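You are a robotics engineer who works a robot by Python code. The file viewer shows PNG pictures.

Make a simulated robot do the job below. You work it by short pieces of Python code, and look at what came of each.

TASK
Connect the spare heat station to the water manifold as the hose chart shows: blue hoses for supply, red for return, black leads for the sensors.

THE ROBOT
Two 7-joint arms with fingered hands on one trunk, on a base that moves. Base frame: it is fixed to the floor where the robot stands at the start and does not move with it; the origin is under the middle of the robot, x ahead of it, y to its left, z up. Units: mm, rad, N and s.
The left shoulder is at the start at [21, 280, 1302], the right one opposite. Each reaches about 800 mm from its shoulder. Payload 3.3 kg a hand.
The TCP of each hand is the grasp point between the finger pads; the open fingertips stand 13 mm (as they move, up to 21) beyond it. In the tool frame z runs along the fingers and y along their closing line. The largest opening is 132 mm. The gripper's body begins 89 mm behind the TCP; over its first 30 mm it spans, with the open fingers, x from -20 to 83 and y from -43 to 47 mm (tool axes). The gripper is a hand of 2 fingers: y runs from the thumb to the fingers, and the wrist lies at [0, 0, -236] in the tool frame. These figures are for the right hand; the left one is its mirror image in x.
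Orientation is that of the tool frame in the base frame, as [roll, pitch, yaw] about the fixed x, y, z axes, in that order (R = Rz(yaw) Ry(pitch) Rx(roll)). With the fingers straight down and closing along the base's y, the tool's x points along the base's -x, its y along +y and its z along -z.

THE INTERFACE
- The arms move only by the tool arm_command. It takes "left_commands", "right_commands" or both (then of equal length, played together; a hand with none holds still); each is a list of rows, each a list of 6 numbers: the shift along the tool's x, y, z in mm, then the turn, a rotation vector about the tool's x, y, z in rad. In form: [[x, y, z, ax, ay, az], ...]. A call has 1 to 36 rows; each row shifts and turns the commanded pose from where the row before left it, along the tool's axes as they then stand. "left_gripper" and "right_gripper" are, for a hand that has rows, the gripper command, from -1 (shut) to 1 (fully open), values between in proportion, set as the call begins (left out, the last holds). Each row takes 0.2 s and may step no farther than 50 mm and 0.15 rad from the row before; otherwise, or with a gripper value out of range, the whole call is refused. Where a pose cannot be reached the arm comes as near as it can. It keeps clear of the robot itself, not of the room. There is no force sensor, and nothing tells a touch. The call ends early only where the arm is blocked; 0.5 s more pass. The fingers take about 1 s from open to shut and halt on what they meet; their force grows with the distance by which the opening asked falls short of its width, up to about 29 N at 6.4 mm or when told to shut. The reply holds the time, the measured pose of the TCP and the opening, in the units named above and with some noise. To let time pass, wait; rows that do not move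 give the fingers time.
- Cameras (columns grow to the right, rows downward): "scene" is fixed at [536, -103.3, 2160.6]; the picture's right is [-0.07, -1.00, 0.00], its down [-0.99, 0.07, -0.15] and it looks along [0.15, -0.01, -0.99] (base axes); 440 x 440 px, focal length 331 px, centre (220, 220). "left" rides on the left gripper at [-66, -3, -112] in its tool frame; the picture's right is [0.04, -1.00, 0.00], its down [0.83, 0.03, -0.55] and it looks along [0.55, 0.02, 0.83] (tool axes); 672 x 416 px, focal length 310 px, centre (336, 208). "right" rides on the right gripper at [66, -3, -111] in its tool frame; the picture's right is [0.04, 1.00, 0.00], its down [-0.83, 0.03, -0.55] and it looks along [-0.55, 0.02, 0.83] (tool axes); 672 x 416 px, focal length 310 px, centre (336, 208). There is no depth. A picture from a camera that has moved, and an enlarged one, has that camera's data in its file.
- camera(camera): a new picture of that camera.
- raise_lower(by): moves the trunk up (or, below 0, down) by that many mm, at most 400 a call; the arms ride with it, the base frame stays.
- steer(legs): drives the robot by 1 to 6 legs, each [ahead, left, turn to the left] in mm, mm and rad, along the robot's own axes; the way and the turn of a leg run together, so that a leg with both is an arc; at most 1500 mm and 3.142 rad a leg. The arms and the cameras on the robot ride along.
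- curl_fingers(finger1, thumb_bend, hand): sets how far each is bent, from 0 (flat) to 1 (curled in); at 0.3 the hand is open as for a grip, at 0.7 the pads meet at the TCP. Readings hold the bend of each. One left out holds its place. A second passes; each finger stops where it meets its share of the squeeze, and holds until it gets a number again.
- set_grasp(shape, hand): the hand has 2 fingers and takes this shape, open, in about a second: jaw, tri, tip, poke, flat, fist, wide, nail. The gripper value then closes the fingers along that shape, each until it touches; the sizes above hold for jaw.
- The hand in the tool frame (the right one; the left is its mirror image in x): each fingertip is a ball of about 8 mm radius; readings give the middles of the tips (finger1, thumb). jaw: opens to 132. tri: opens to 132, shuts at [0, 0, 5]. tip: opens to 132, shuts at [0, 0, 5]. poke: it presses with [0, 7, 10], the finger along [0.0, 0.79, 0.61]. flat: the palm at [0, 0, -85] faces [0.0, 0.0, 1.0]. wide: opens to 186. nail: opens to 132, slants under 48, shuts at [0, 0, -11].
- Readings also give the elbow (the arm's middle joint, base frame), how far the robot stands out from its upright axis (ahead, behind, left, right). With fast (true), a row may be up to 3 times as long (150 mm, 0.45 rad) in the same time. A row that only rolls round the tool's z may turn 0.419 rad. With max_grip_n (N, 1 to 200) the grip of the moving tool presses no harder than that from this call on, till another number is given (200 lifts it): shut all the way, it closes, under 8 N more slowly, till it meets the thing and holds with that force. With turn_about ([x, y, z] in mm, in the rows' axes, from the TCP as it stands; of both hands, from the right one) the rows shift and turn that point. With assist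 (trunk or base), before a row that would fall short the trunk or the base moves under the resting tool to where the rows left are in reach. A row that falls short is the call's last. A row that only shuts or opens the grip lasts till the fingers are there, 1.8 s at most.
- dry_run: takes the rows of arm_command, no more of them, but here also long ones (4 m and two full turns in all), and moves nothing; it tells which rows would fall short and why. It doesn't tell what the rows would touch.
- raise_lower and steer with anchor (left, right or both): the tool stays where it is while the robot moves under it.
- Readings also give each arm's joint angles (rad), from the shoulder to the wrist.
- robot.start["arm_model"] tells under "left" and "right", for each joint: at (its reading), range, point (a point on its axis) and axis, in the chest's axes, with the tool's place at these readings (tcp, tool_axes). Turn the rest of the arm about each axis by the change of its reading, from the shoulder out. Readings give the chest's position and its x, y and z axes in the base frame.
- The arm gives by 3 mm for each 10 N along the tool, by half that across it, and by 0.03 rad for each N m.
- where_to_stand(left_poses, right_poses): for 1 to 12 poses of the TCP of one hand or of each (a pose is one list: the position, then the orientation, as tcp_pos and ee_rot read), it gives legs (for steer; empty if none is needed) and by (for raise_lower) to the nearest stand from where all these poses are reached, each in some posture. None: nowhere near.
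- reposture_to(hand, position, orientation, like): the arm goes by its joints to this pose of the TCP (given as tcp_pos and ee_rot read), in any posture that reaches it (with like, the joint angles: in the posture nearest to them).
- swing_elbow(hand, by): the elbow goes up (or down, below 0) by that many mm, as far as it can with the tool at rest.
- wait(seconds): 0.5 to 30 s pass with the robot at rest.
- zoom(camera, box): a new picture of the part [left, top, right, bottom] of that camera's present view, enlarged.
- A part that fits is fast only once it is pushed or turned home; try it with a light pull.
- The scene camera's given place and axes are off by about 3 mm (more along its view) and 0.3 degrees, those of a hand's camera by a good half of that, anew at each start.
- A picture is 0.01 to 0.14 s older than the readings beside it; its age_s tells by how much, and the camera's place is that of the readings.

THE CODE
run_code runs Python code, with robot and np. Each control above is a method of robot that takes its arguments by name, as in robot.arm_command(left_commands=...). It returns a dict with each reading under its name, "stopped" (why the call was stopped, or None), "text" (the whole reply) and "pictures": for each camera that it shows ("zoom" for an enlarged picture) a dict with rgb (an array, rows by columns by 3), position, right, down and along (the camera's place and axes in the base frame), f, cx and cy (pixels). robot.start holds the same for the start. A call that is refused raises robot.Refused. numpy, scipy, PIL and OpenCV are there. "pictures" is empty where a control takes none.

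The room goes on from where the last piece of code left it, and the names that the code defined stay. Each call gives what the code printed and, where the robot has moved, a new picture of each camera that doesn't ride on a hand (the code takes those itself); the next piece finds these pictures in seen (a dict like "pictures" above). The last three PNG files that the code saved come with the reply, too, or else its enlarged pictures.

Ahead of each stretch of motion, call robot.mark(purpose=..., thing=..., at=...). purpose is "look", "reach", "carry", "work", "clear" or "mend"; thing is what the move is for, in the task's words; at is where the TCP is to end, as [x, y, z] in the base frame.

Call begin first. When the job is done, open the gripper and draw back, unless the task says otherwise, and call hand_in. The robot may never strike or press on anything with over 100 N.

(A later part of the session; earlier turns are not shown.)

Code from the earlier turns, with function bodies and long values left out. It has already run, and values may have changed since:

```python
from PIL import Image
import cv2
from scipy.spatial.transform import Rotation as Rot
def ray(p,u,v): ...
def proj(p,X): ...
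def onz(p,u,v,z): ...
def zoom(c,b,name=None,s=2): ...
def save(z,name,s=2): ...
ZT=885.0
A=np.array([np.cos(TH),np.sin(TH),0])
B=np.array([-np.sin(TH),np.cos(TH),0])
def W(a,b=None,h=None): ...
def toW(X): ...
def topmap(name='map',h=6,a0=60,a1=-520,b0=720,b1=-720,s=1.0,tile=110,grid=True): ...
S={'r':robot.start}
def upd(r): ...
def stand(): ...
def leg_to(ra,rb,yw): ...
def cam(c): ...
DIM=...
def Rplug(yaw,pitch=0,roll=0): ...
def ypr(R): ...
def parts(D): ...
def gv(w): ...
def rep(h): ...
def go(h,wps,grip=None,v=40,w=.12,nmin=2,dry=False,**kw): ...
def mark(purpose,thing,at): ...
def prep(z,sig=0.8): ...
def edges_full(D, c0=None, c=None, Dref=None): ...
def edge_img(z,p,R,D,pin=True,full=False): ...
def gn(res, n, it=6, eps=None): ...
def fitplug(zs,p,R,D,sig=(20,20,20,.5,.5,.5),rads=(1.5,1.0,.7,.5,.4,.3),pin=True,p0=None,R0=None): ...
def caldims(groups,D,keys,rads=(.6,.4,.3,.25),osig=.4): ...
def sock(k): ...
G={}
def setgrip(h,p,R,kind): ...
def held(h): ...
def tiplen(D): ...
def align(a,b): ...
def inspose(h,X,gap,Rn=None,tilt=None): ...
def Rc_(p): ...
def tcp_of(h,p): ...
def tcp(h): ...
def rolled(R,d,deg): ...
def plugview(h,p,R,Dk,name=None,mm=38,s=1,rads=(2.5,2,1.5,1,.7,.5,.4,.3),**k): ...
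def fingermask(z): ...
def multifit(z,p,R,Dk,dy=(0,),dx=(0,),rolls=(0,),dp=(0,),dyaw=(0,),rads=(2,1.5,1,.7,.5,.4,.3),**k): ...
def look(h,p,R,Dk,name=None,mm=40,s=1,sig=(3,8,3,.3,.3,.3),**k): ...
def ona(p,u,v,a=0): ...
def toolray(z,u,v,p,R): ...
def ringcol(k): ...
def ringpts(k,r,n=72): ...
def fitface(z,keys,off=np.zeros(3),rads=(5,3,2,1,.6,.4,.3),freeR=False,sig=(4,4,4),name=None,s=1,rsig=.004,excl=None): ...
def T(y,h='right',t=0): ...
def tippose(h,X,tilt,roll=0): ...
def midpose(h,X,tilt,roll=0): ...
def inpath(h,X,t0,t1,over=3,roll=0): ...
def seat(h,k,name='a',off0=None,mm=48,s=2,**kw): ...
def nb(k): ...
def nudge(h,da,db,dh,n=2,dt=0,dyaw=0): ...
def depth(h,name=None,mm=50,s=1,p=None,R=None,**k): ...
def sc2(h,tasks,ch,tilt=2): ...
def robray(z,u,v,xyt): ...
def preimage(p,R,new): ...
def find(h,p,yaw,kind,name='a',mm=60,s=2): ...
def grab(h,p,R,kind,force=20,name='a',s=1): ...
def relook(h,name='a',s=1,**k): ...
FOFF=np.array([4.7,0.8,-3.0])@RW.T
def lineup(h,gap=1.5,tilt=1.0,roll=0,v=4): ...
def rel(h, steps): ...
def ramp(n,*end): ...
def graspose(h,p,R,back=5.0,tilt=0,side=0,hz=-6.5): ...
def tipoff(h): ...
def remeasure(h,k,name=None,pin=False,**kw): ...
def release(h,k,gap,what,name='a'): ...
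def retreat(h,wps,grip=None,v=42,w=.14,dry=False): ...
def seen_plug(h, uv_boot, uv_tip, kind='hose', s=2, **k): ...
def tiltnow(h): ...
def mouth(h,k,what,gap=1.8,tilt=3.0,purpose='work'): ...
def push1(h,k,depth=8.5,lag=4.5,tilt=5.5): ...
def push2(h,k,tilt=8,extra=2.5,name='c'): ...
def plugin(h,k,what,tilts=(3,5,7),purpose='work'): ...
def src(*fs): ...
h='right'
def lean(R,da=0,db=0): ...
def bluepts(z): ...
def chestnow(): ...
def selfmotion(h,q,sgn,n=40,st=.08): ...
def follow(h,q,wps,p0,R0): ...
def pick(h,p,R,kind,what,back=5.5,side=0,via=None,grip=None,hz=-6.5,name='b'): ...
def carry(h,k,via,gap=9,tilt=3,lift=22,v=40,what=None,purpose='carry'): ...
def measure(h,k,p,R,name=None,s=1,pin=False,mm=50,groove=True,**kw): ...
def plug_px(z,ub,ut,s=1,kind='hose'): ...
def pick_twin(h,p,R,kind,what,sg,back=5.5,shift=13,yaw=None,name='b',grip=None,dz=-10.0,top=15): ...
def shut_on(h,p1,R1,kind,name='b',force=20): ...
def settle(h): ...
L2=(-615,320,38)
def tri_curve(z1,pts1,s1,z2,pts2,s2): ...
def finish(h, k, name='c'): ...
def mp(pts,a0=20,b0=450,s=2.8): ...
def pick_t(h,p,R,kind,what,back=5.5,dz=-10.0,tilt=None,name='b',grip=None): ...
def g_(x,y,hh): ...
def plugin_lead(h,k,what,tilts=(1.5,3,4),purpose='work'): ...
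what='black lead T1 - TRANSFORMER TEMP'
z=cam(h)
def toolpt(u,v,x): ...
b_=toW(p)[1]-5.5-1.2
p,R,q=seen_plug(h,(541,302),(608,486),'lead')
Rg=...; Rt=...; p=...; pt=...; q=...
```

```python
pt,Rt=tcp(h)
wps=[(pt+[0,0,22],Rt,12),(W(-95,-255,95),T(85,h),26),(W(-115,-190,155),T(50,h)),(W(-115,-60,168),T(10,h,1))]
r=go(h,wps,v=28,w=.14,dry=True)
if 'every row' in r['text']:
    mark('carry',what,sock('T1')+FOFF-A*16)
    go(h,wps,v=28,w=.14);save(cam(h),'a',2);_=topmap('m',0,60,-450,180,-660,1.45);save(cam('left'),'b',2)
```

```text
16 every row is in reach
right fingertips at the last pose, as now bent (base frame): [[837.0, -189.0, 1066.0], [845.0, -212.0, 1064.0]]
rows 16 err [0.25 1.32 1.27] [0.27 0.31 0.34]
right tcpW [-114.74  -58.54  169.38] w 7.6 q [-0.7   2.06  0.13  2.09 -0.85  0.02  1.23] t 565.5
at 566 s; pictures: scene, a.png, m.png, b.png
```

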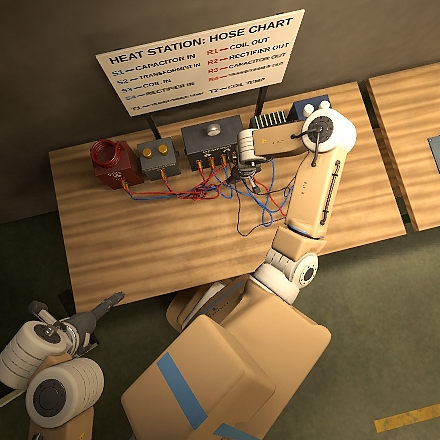

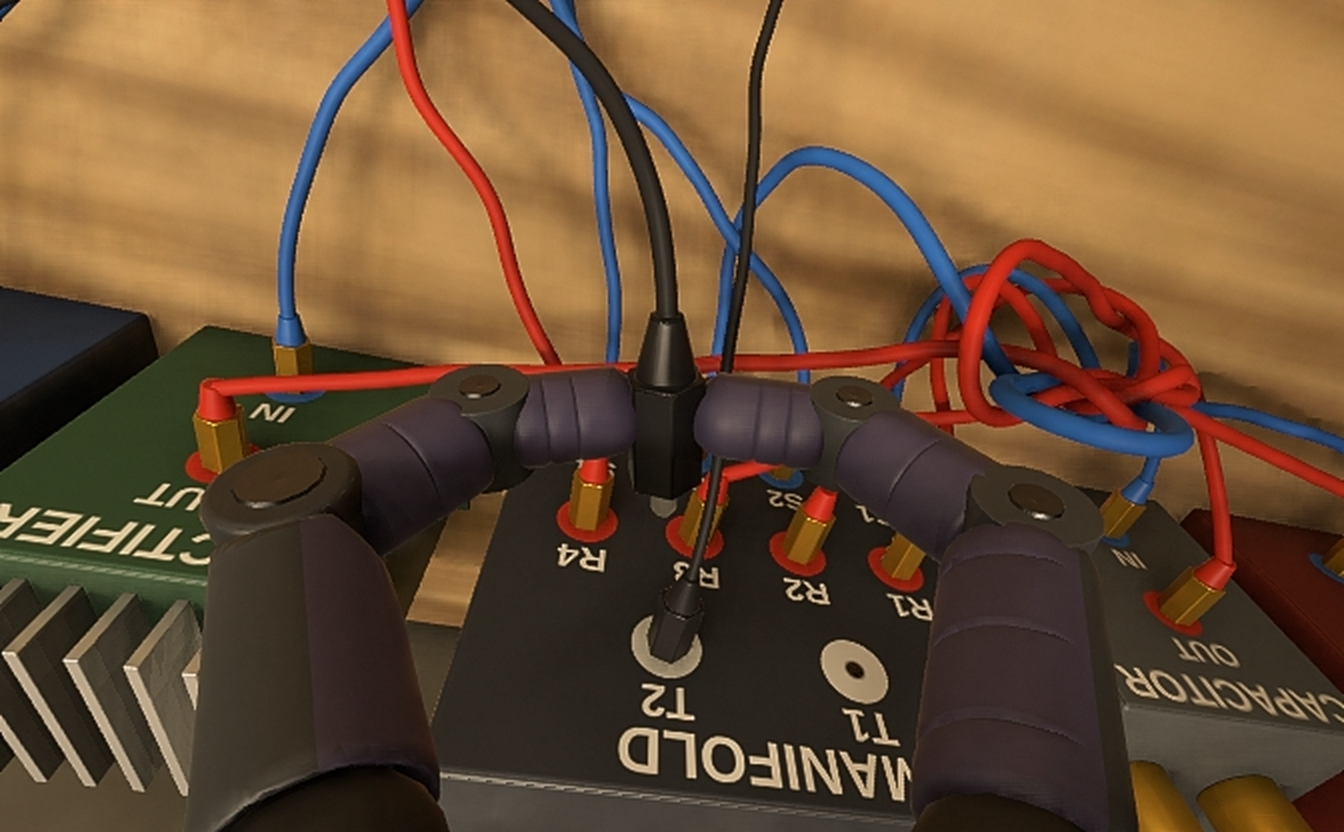

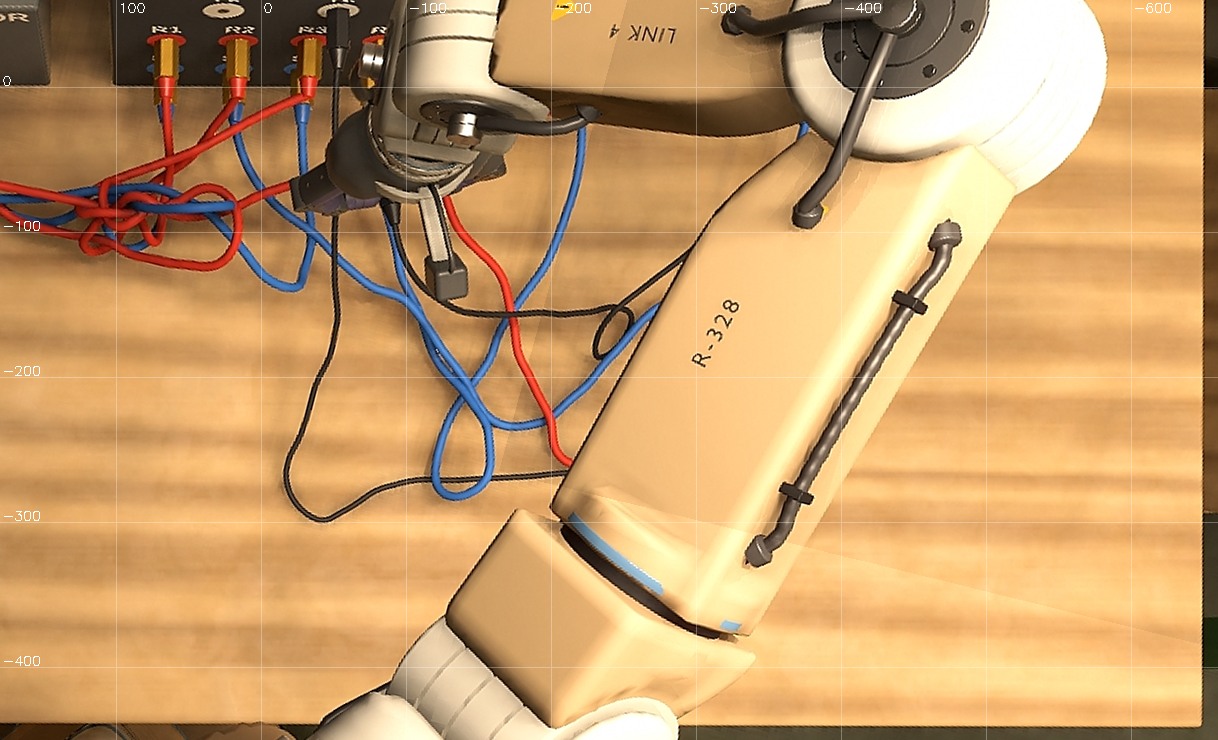

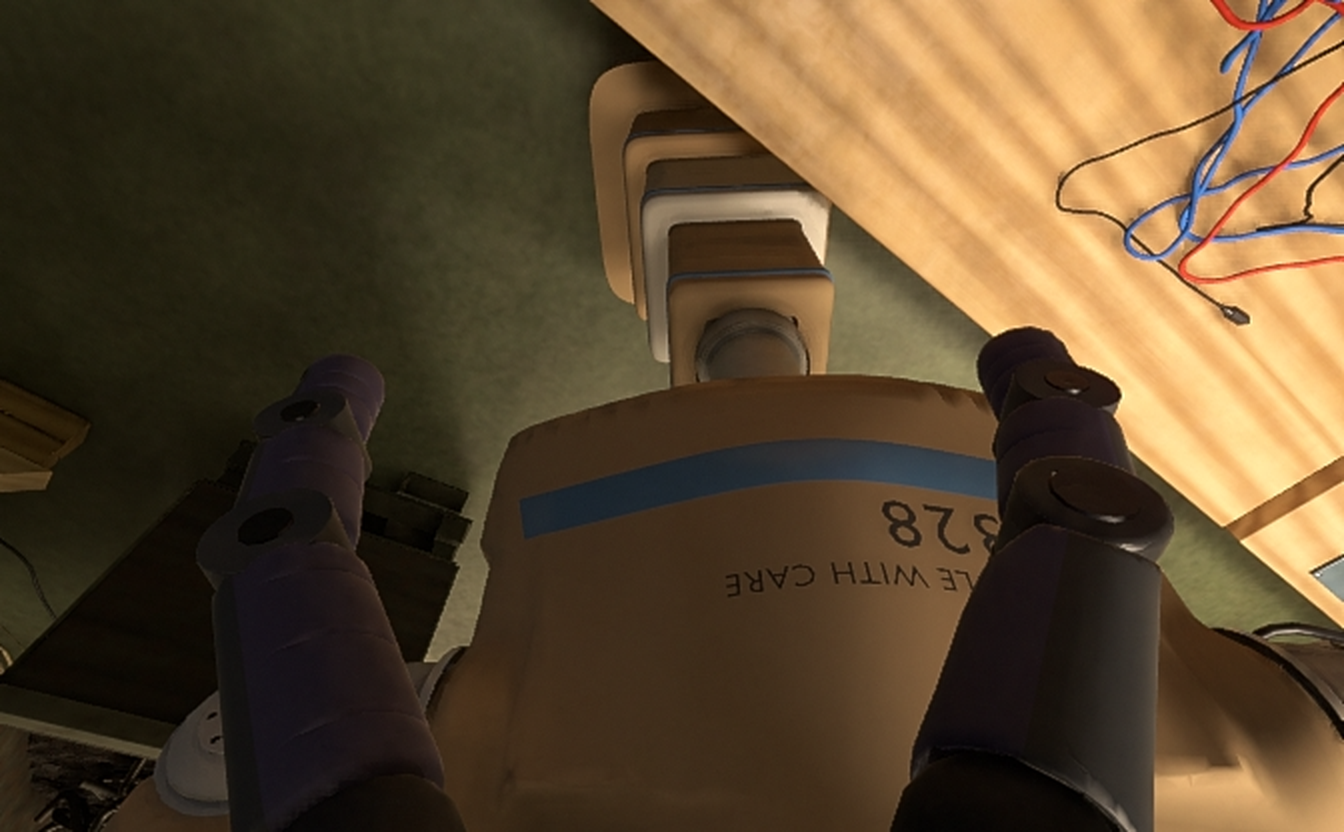

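```python
p,R,q=relook(h,None,rolls=(0,-15,15),dyaw=(-4,4),dp=(0,),dx=(-1,1))
o=carry(h,'T1',[(W(-92,5,162),T(3,h,1))],tilt=1,lift=0,what=what,v=30,gap=10)
save(cam(h),'b',2)
```

```text
plug [-110.76  -59.25  180.99] [ 11.46   1.29 -41.35] q 0.57 in tool [ -3.93  -1.34 -11.57]
fingers [[-0.3, 11.3, -11.4], [0.0, -13.3, -11.7]]
8 every row is in reach
right fingertips at the last pose, as now bent (base frame): [[905.0, -79.0, 1032.0], [909.0, -104.0, 1032.0]]
rows 8 err [ 1.97 -1.91  0.69] [-0.12 -0.27  0.05]
right tcpW [-28.69  34.85 136.69] w 7.5 q [-1.15  2.45  0.35  1.59 -0.62  0.28  1.51] t 567.8
plug [-25.73  33.76 149.27] [ 1.25  0.79 18.07] q 0.52 in tool [ -3.24  -1.12 -12.51]
fingers [[0.1, 11.2, -10.4], [0.1, -12.7, -12.6]]
face T1 off [ 4.57  0.11 -2.54] rot [-0.   -0.02 -0.02] Ro 12.6 n 72 inl 0.93
plug [-25.77  33.76 149.31] [ 1.25  0.82 18.14] q 0.51 in tool [ -3.2   -1.12 -12.55]
>> tip-hole [-8.57 -0.38  1.84] ypr [ 1.25  0.82 18.14] hexfront [-18.06  -0.59   1.7 ] gap(on axis) 16.61 x in tool -3.43
at 568 s; pictures: scene, a.png, b.png
```

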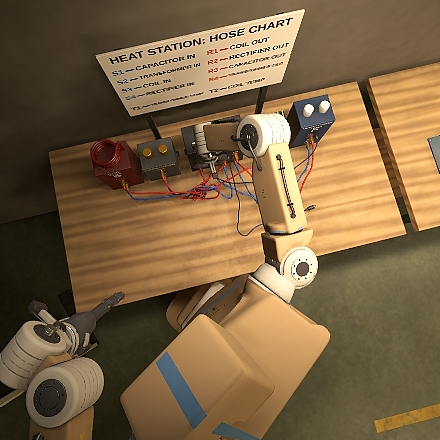

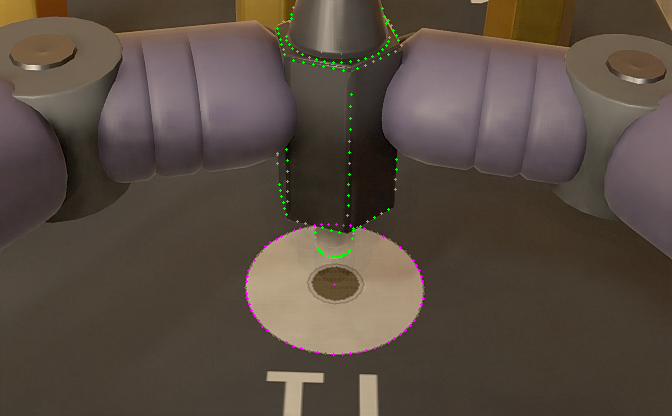

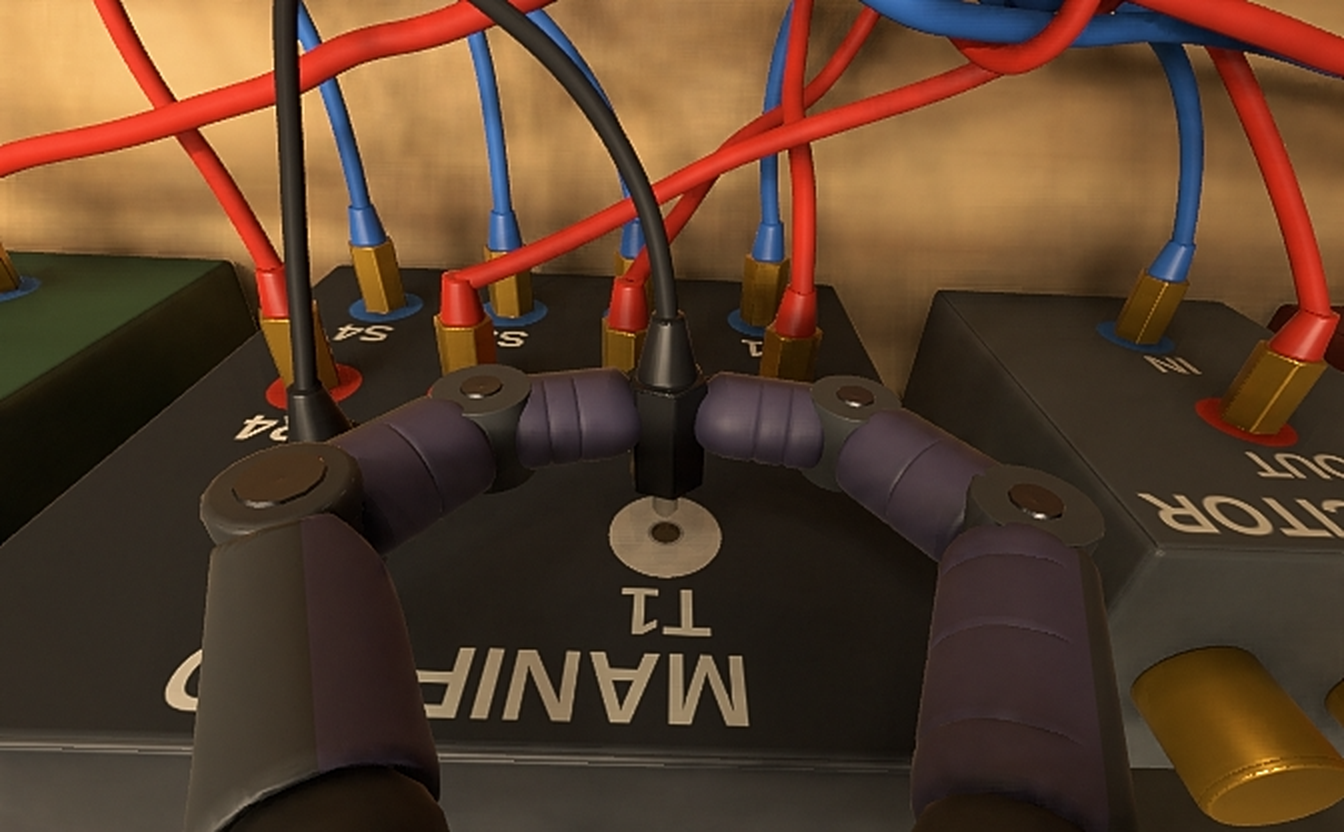

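```python
ok=plugin_lead(h,'T1',what);print(ok)
```

```text
face T1 off [ 3.23  1.08 -4.15] rot [-0.18  0.04 -0.07] Ro 12.6 n 68 inl 0.96
plug [-21.09  35.7  146.45] [-0.11  1.16 18.04] q 0.53 in tool [ -3.19  -1.09 -12.58]
>> tip-hole [-2.57  0.08  0.76] ypr [-0.11  1.16 18.04] hexfront [-12.07   0.09   0.56] gap(on axis) 11.58 x in tool -3.39
tilt 1.5
face T1 off [ 3.97  1.12 -3.07] rot [-0.52 -0.03 -0.23] Ro 12.6 n 132 inl 0.81
plug [-11.63  35.4  145.24] [ 0.8   3.13 16.  ] q 0.6 in tool [ -3.95  -0.   -10.79]
>> tip-hole [ 5.81  0.08 -0.36] ypr [ 0.8   3.13 16.  ] hexfront [-3.68 -0.05 -0.88] gap(on axis) 4.46 x in tool -3.84
lag 3.7 tilt 2.6
face T1 off [ 4.05  1.18 -3.64] rot [-0.31 -0.1  -0.29] Ro 12.6 n 120 inl 1.0
plug [ -7.    35.79 145.46] [-0.08  0.42 16.75] q 0.64 in tool [-3.6  -0.17 -9.83]
>> tip-hole [10.6   0.08 -0.87] ypr [-0.08  0.42 16.75] hexfront [ 1.1   0.09 -0.94] gap(on axis) -0.24 x in tool -3.69
lag 5.9 tilt 3.7
right tcpW [ -9.95  36.01 135.42] w 6.0 q [-1.16  2.52  0.24  1.53 -0.5   0.29  1.57] t 571.4
True
at 571 s; pictures: scene, a.png, b.png, c.png
```

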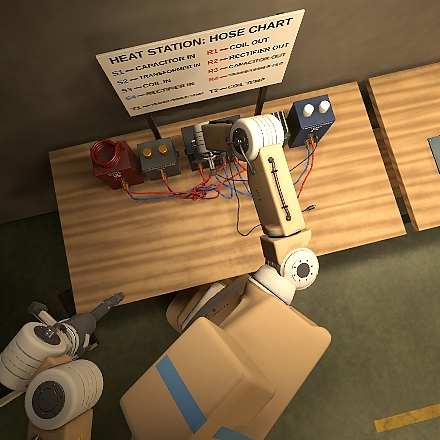

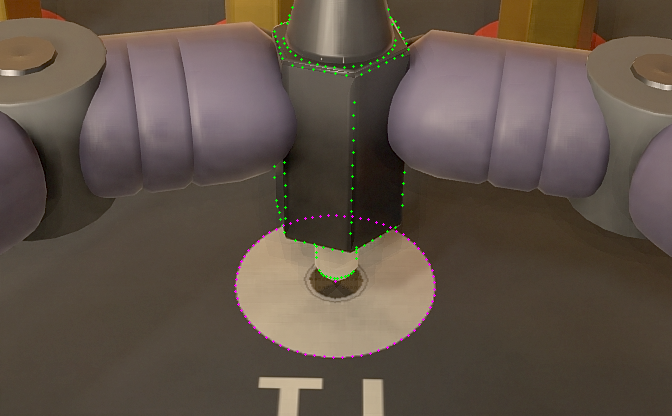

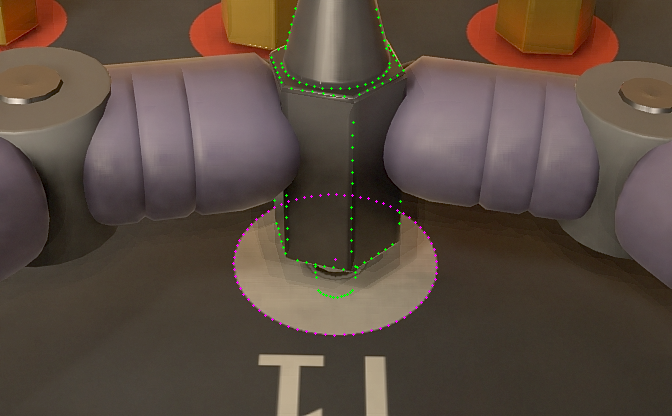

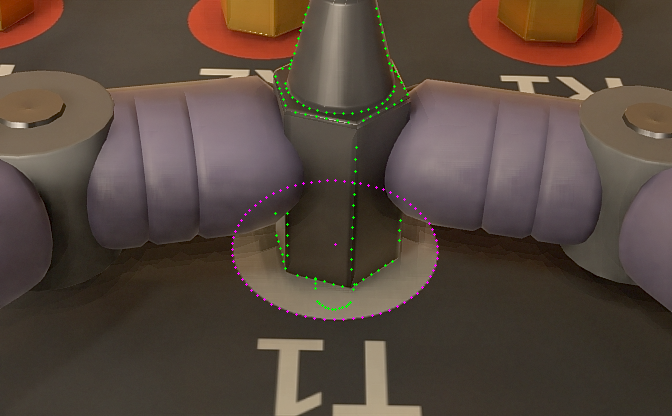

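```python
S['lag']=6.5;release(h,'T1',24,what)
_=topmap('m',3,-180,-360,-100,-400,4,74,True)
wps=[(W(-60,25,178),T(-5,h),25),(W(-140,-80,175),T(-30,h)),(W(-225,-240,115),T(-62,h)),(W(-252,-318,42),T(-80,h),25)]
r=retreat(h,wps,dry=True)
```

```text
face T1 off [ 3.88  1.31 -3.83] rot [-0.29 -0.11 -0.27] Ro 12.6 n 128 inl 0.98
plug [ -7.97  35.94 146.17] [ 0.31 -1.82 18.08] q 0.52 in tool [ -2.4   -0.49 -10.73]
>> tip-hole [ 9.68  0.25 -0.68] ypr [ 0.31 -1.82 18.08] hexfront [ 0.19  0.2  -0.38] gap(on axis) 0.16 x in tool -2.4
right tcpW [ -9.57  36.49 135.29] w 25.3 q [-1.15  2.5   0.27  1.55 -0.53  0.27  1.57] t 573.4
18 every row is in reach
right fingertips at the last pose, as now bent (base frame): [[768.0, -469.0, 938.0], [729.0, -483.0, 938.0]]
at 573 s; pictures: scene, a.png, m.png
```

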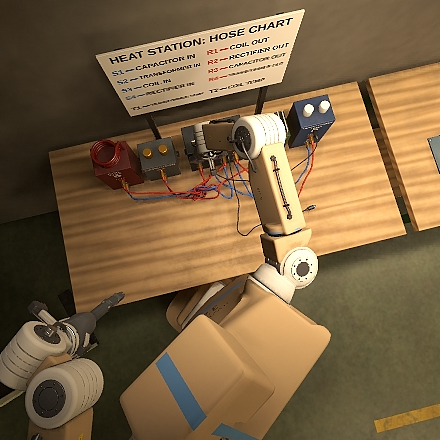

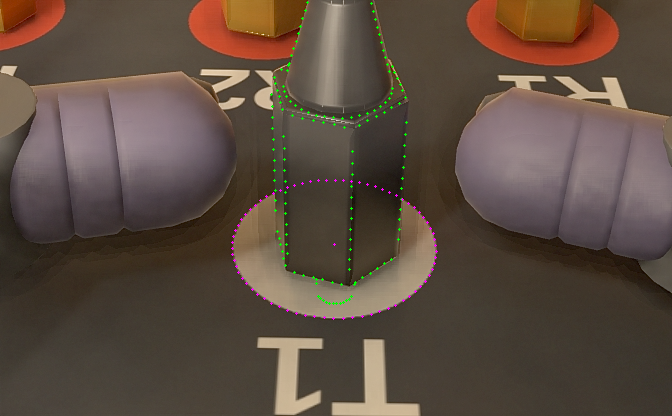

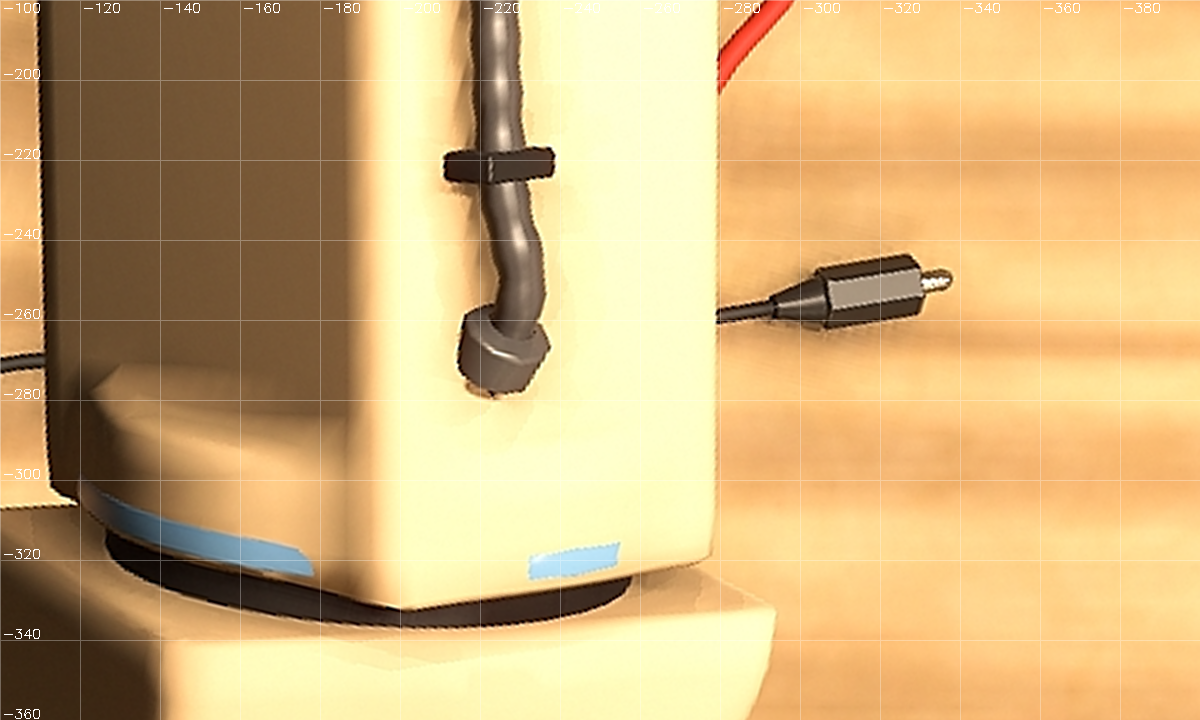

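```python
what='black lead T2 - COIL TEMP'
wps=[(W(-60,25,178),T(-5,h),25),(W(-140,-80,175),T(-30,h)),(W(-228,-240,115),T(-62,h)),(W(-250,-309,42),T(-81,h),25)]
mark('reach',what,W(-250,-309,-7.5))
retreat(h,wps);save(cam(h),'b',2);_=topmap('m',0,60,-450,480,-560,1.2)
p,R,q=find(h,W(-249,-314,2.5),-81,'lead')
```

```text
rows 17 err [-0.95  0.38  1.96] [-0.34 -0.29 -0.27]
right tcpW [-250.95 -308.62   43.96] w 25.0 q [ 0.02  1.79 -1.63  1.89  0.04 -0.12  2.07] t 577.3
found [-249.61 -314.94    1.51] [-80.69   1.27  -3.35] q 0.57
at 577 s; pictures: scene, b.png, m.png, a.png
```

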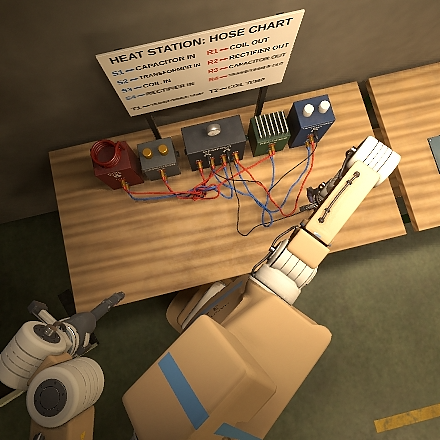

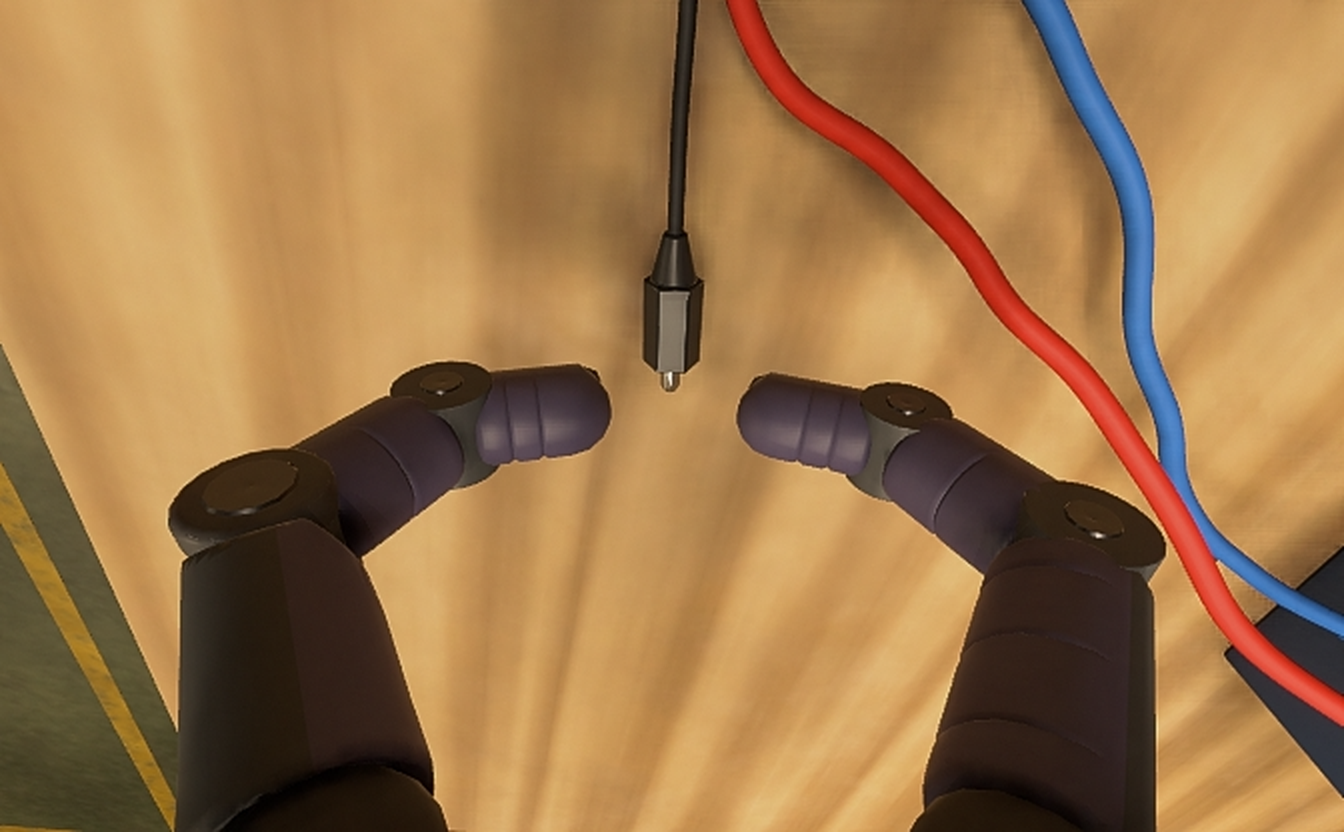

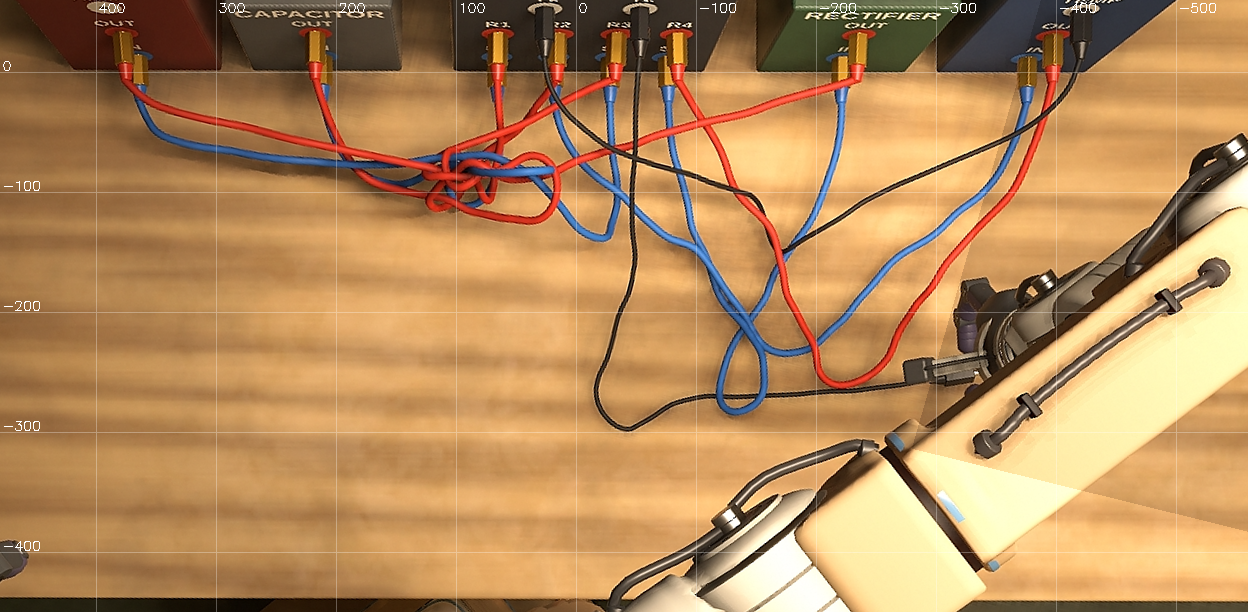

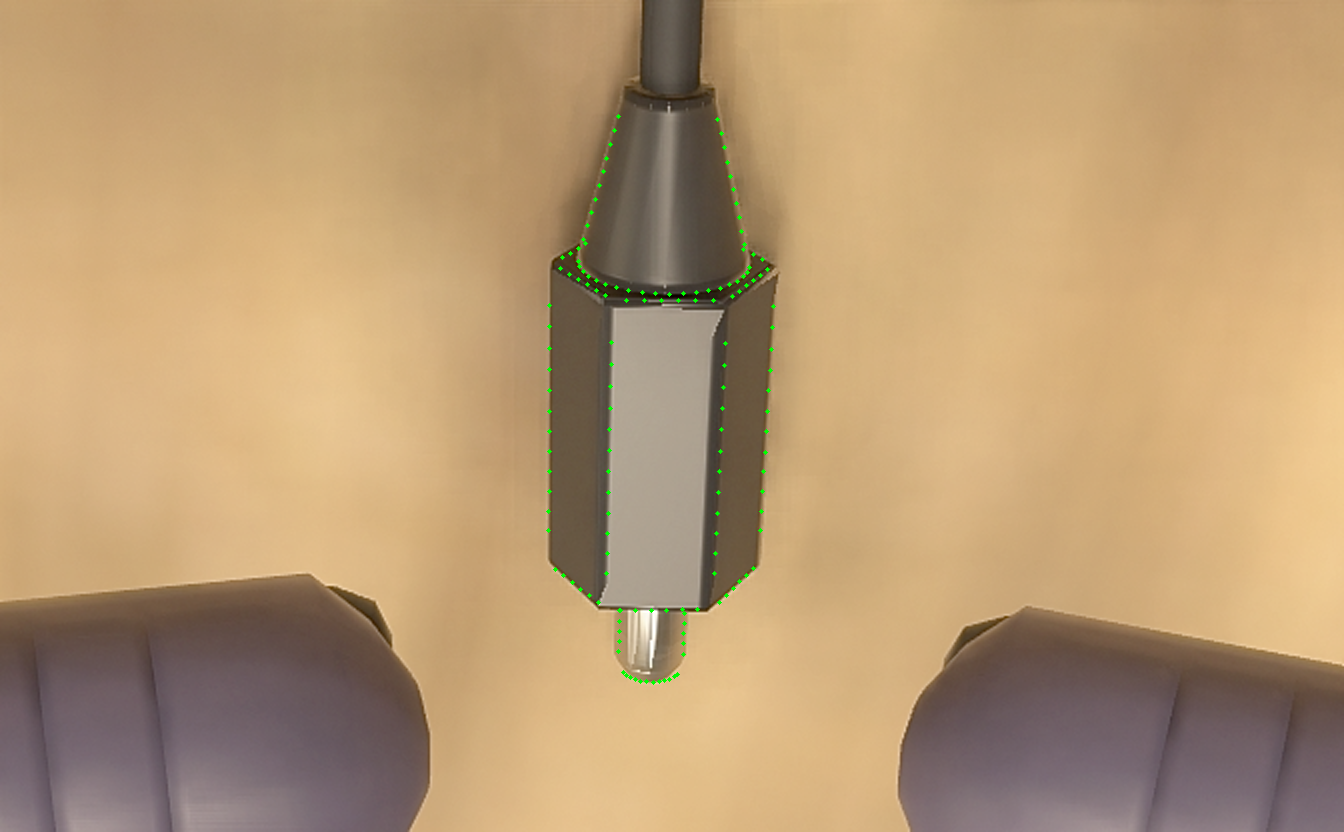

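```python
o=pick(h,p,R,'lead',what,back=6,hz=-8.0,grip=25)
dR=Rot.from_matrix((T(0,h).T@Rplug(0)).T@G[h]['R']).as_euler('ZYX',degrees=True);print(dR)
if o is not None and o[2]>.35 and abs(dR[0])<7 and abs(dR[1])<8 and S['r']['right_grip_width']>7:
    pt,Rt=tcp(h)
    wps=[(pt+[0,0,18],Rt,12),(W(-305,-325,32),T(-68,h),22),(W(-352,-322,45),T(-45,h),22)]
    r=go(h,wps,dry=True)
    if 'every row' in r['text']:
        mark('carry',what,sock('coilT')+FOFF-A*16)
        go(h,wps);save(cam(h),'a',2);_=topmap('m',0,60,-450,480,-560,1.2)
```

```text
rows 6 err [ 1.31  0.31 -1.15] [ 0.26 -0.21 -0.03]
right tcpW [-248.78 -308.63   -9.15] w 25.3 q [ 0.01  1.61 -1.63  1.71  0.05 -0.1   2.07] t 579.0
plug [-248.32 -314.45    1.33] [-80.37   0.29  -3.19] q 0.58 in tool [ -5.78  -0.43 -10.5 ]
plug [-248.01 -314.14    1.73] [-80.36  -0.84  -3.55] q 0.49 in tool [ -5.35  -0.61 -10.66]
right tcpW [-248.22 -308.72   -8.91] w 13.8 q [ 0.01  1.61 -1.63  1.71  0.05 -0.1   2.07] t 579.9
[ 0.35  0.65 -3.88]
10 every row is in reach
right fingertips at the last pose, as now bent (base frame): [[658.0, -487.0, 940.0], [641.0, -511.0, 941.0]]
rows 10 err [-0.41  0.45 -0.61] [0.17 0.46 0.11]
right tcpW [-352.41 -321.55   44.39] w 9.4 q [-0.2   1.68 -1.87  1.99  0.52 -0.26  1.27] t 582.9
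at 583 s; pictures: scene, b.png, a.png, m.png
```

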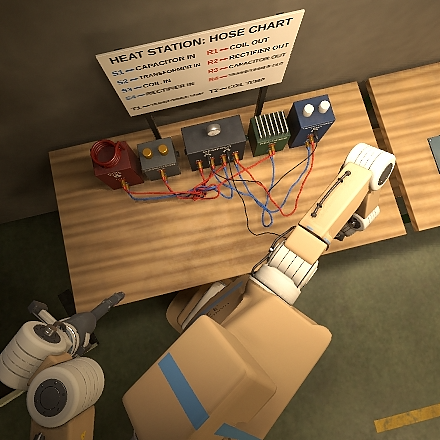

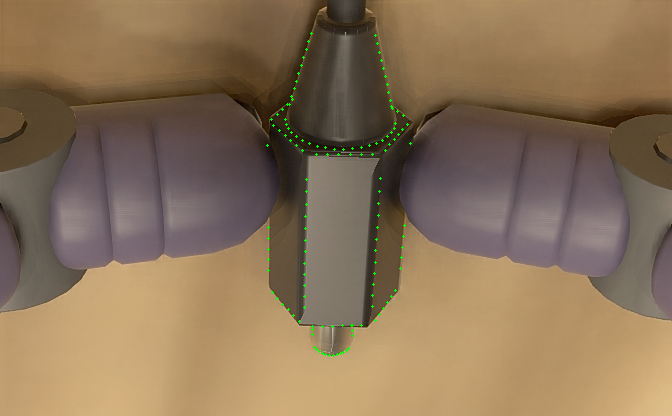

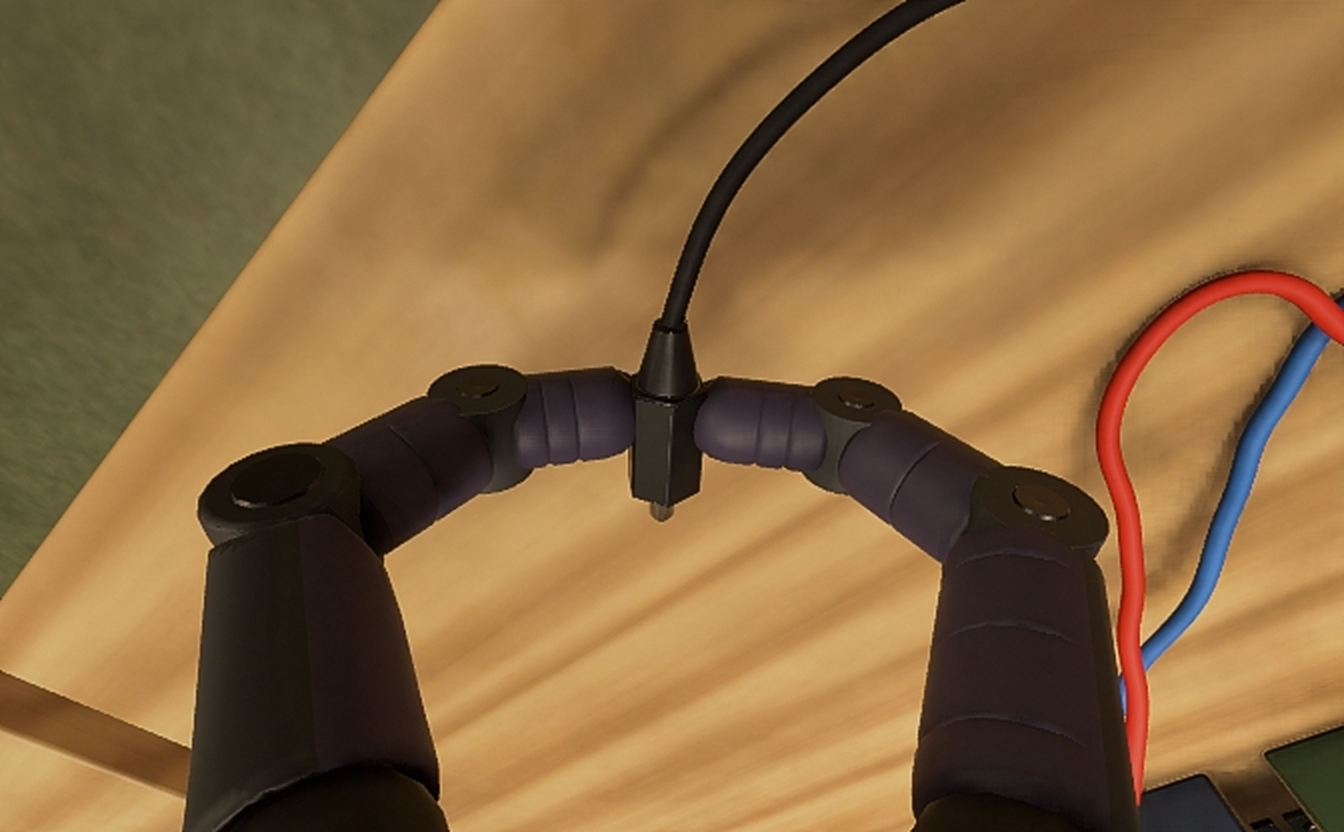

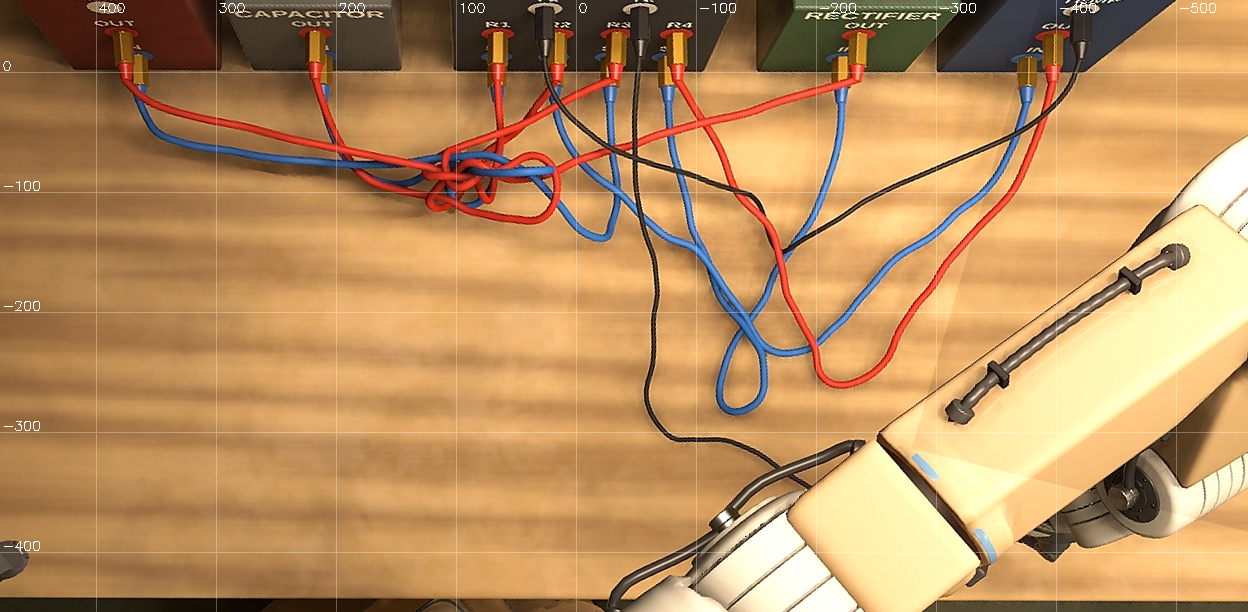

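```python
def scenecrop(k,half=32,out=420):
    X=sock(k)+FOFF-A*10;sc=robot.start['pictures']['scene'];uv=proj(sc,X)
    z=zoom('scene',[round(uv[0])-36,round(uv[1])-36,round(uv[0])+37,round(uv[1])+37])
    g=np.linspace(half,-half,out);aa,bb=np.meshgrid(g,g,indexing='ij')
    P=X+aa[...,None]*A+bb[...,None]*B;q=(proj(z,P)-.5).astype(np.float32)
    im=cv2.remap(z['rgb'],q[...,0],q[...,1],cv2.INTER_CUBIC);im=(255*(im/255.)**.7).astype(np.uint8)
    cv2.putText(im,k,(5,out-8),0,.7,(255,255,255),2);return im,z
ks=['recIN','recOUT','trIN','trOUT','trT','S4','R4','S3','R3','T2','T1','R2']
ims=[scenecrop(k,26,340)[0] for k in ks]
Image.fromarray(np.vstack([np.hstack(ims[i:i+4]) for i in(0,4,8)])).save('a.png')
ks=['S1','R1','S2','capIN','capOUT','coilIN','coilOUT','coilT']
ims=[scenecrop(k,26,340)[0] for k in ks]
Image.fromarray(np.vstack([np.hstack(ims[i:i+4]) for i in(0,4)])).save('b.png')
```

```text
at 583 s; pictures: a.png, b.png
```

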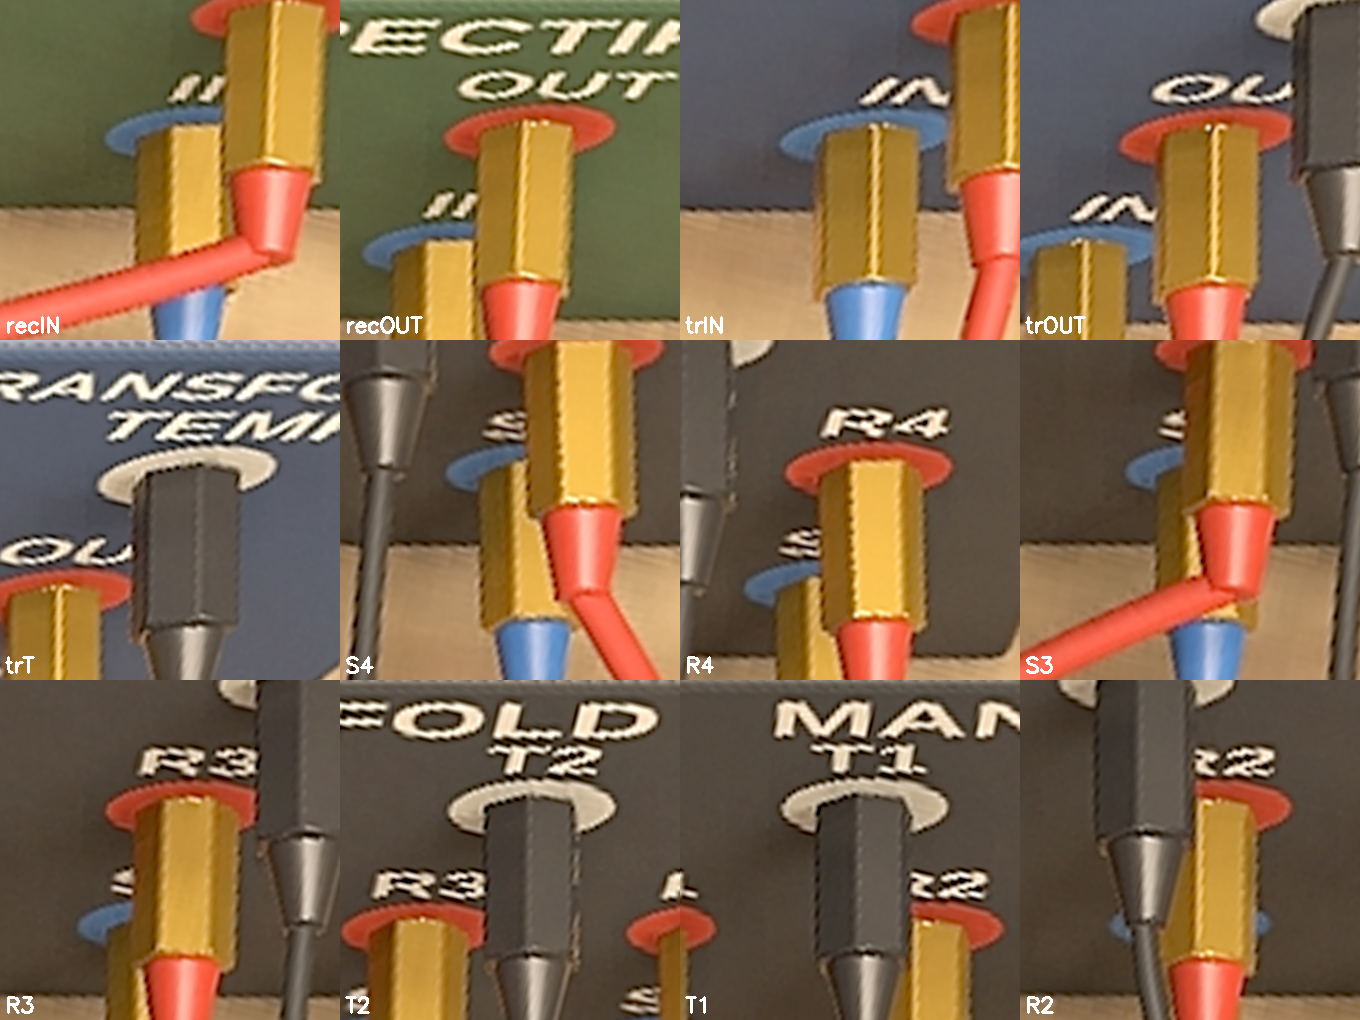

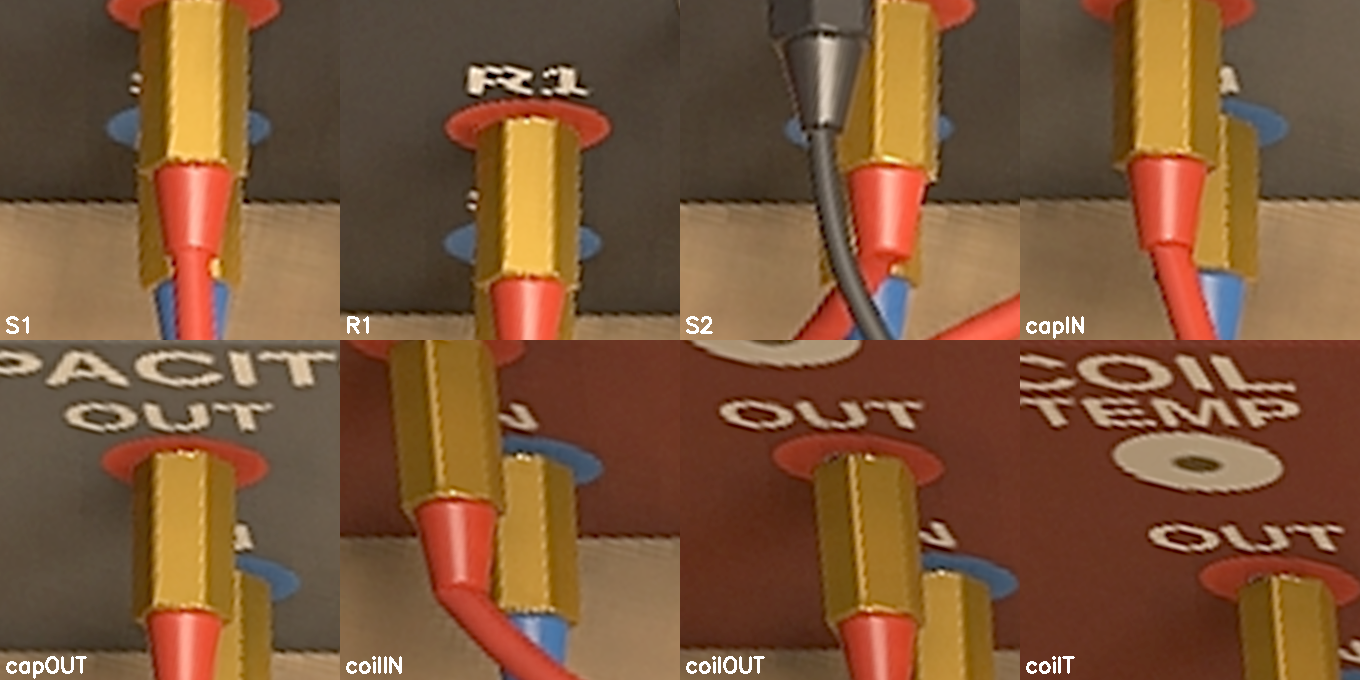

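```python
upd(robot.steer(legs=[leg_to(*L2)]));print(stand());rep(h)
_=topmap('m',0,60,-450,480,-560,1.2);save(cam(h),'a',2)
p,R,q=relook(h,None,rolls=(0,-15,15),dyaw=(-4,4),dp=(0,),dx=(-1,1))
via=[(W(-300,-60,70),T(-30,h)),(W(-205,40,130),T(-14,h)),(W(-125,215,175),T(-4,h,1)),(W(-85,335,165),T(0,h,1))]
r=go(h,via+[(W(-28,358,137),T(0,h,2)),(W(-8,358,137),T(0,h,5))],v=34,dry=True)
```

```text
(np.float64(-618.6907894379538), np.float64(315.62965175129153), np.float64(38.70141258611997))
right tcpW [-352.69 -140.     44.12] w 8.9 q [-0.2   1.68 -1.87  1.99  0.51 -0.26  1.27] t 585.1
plug [-349.63 -144.53   55.63] [-45.38   0.6   20.24] q 0.56 in tool [ -5.3   -1.09 -11.54]
fingers [[-0.2, 10.8, -12.0], [-0.2, -13.9, -11.8]]
21 every row is in reach
right fingertips at the last pose, as now bent (base frame): [[869.0, 243.0, 1033.0], [874.0, 219.0, 1033.0]]
at 585 s; pictures: scene, m.png, a.png
```

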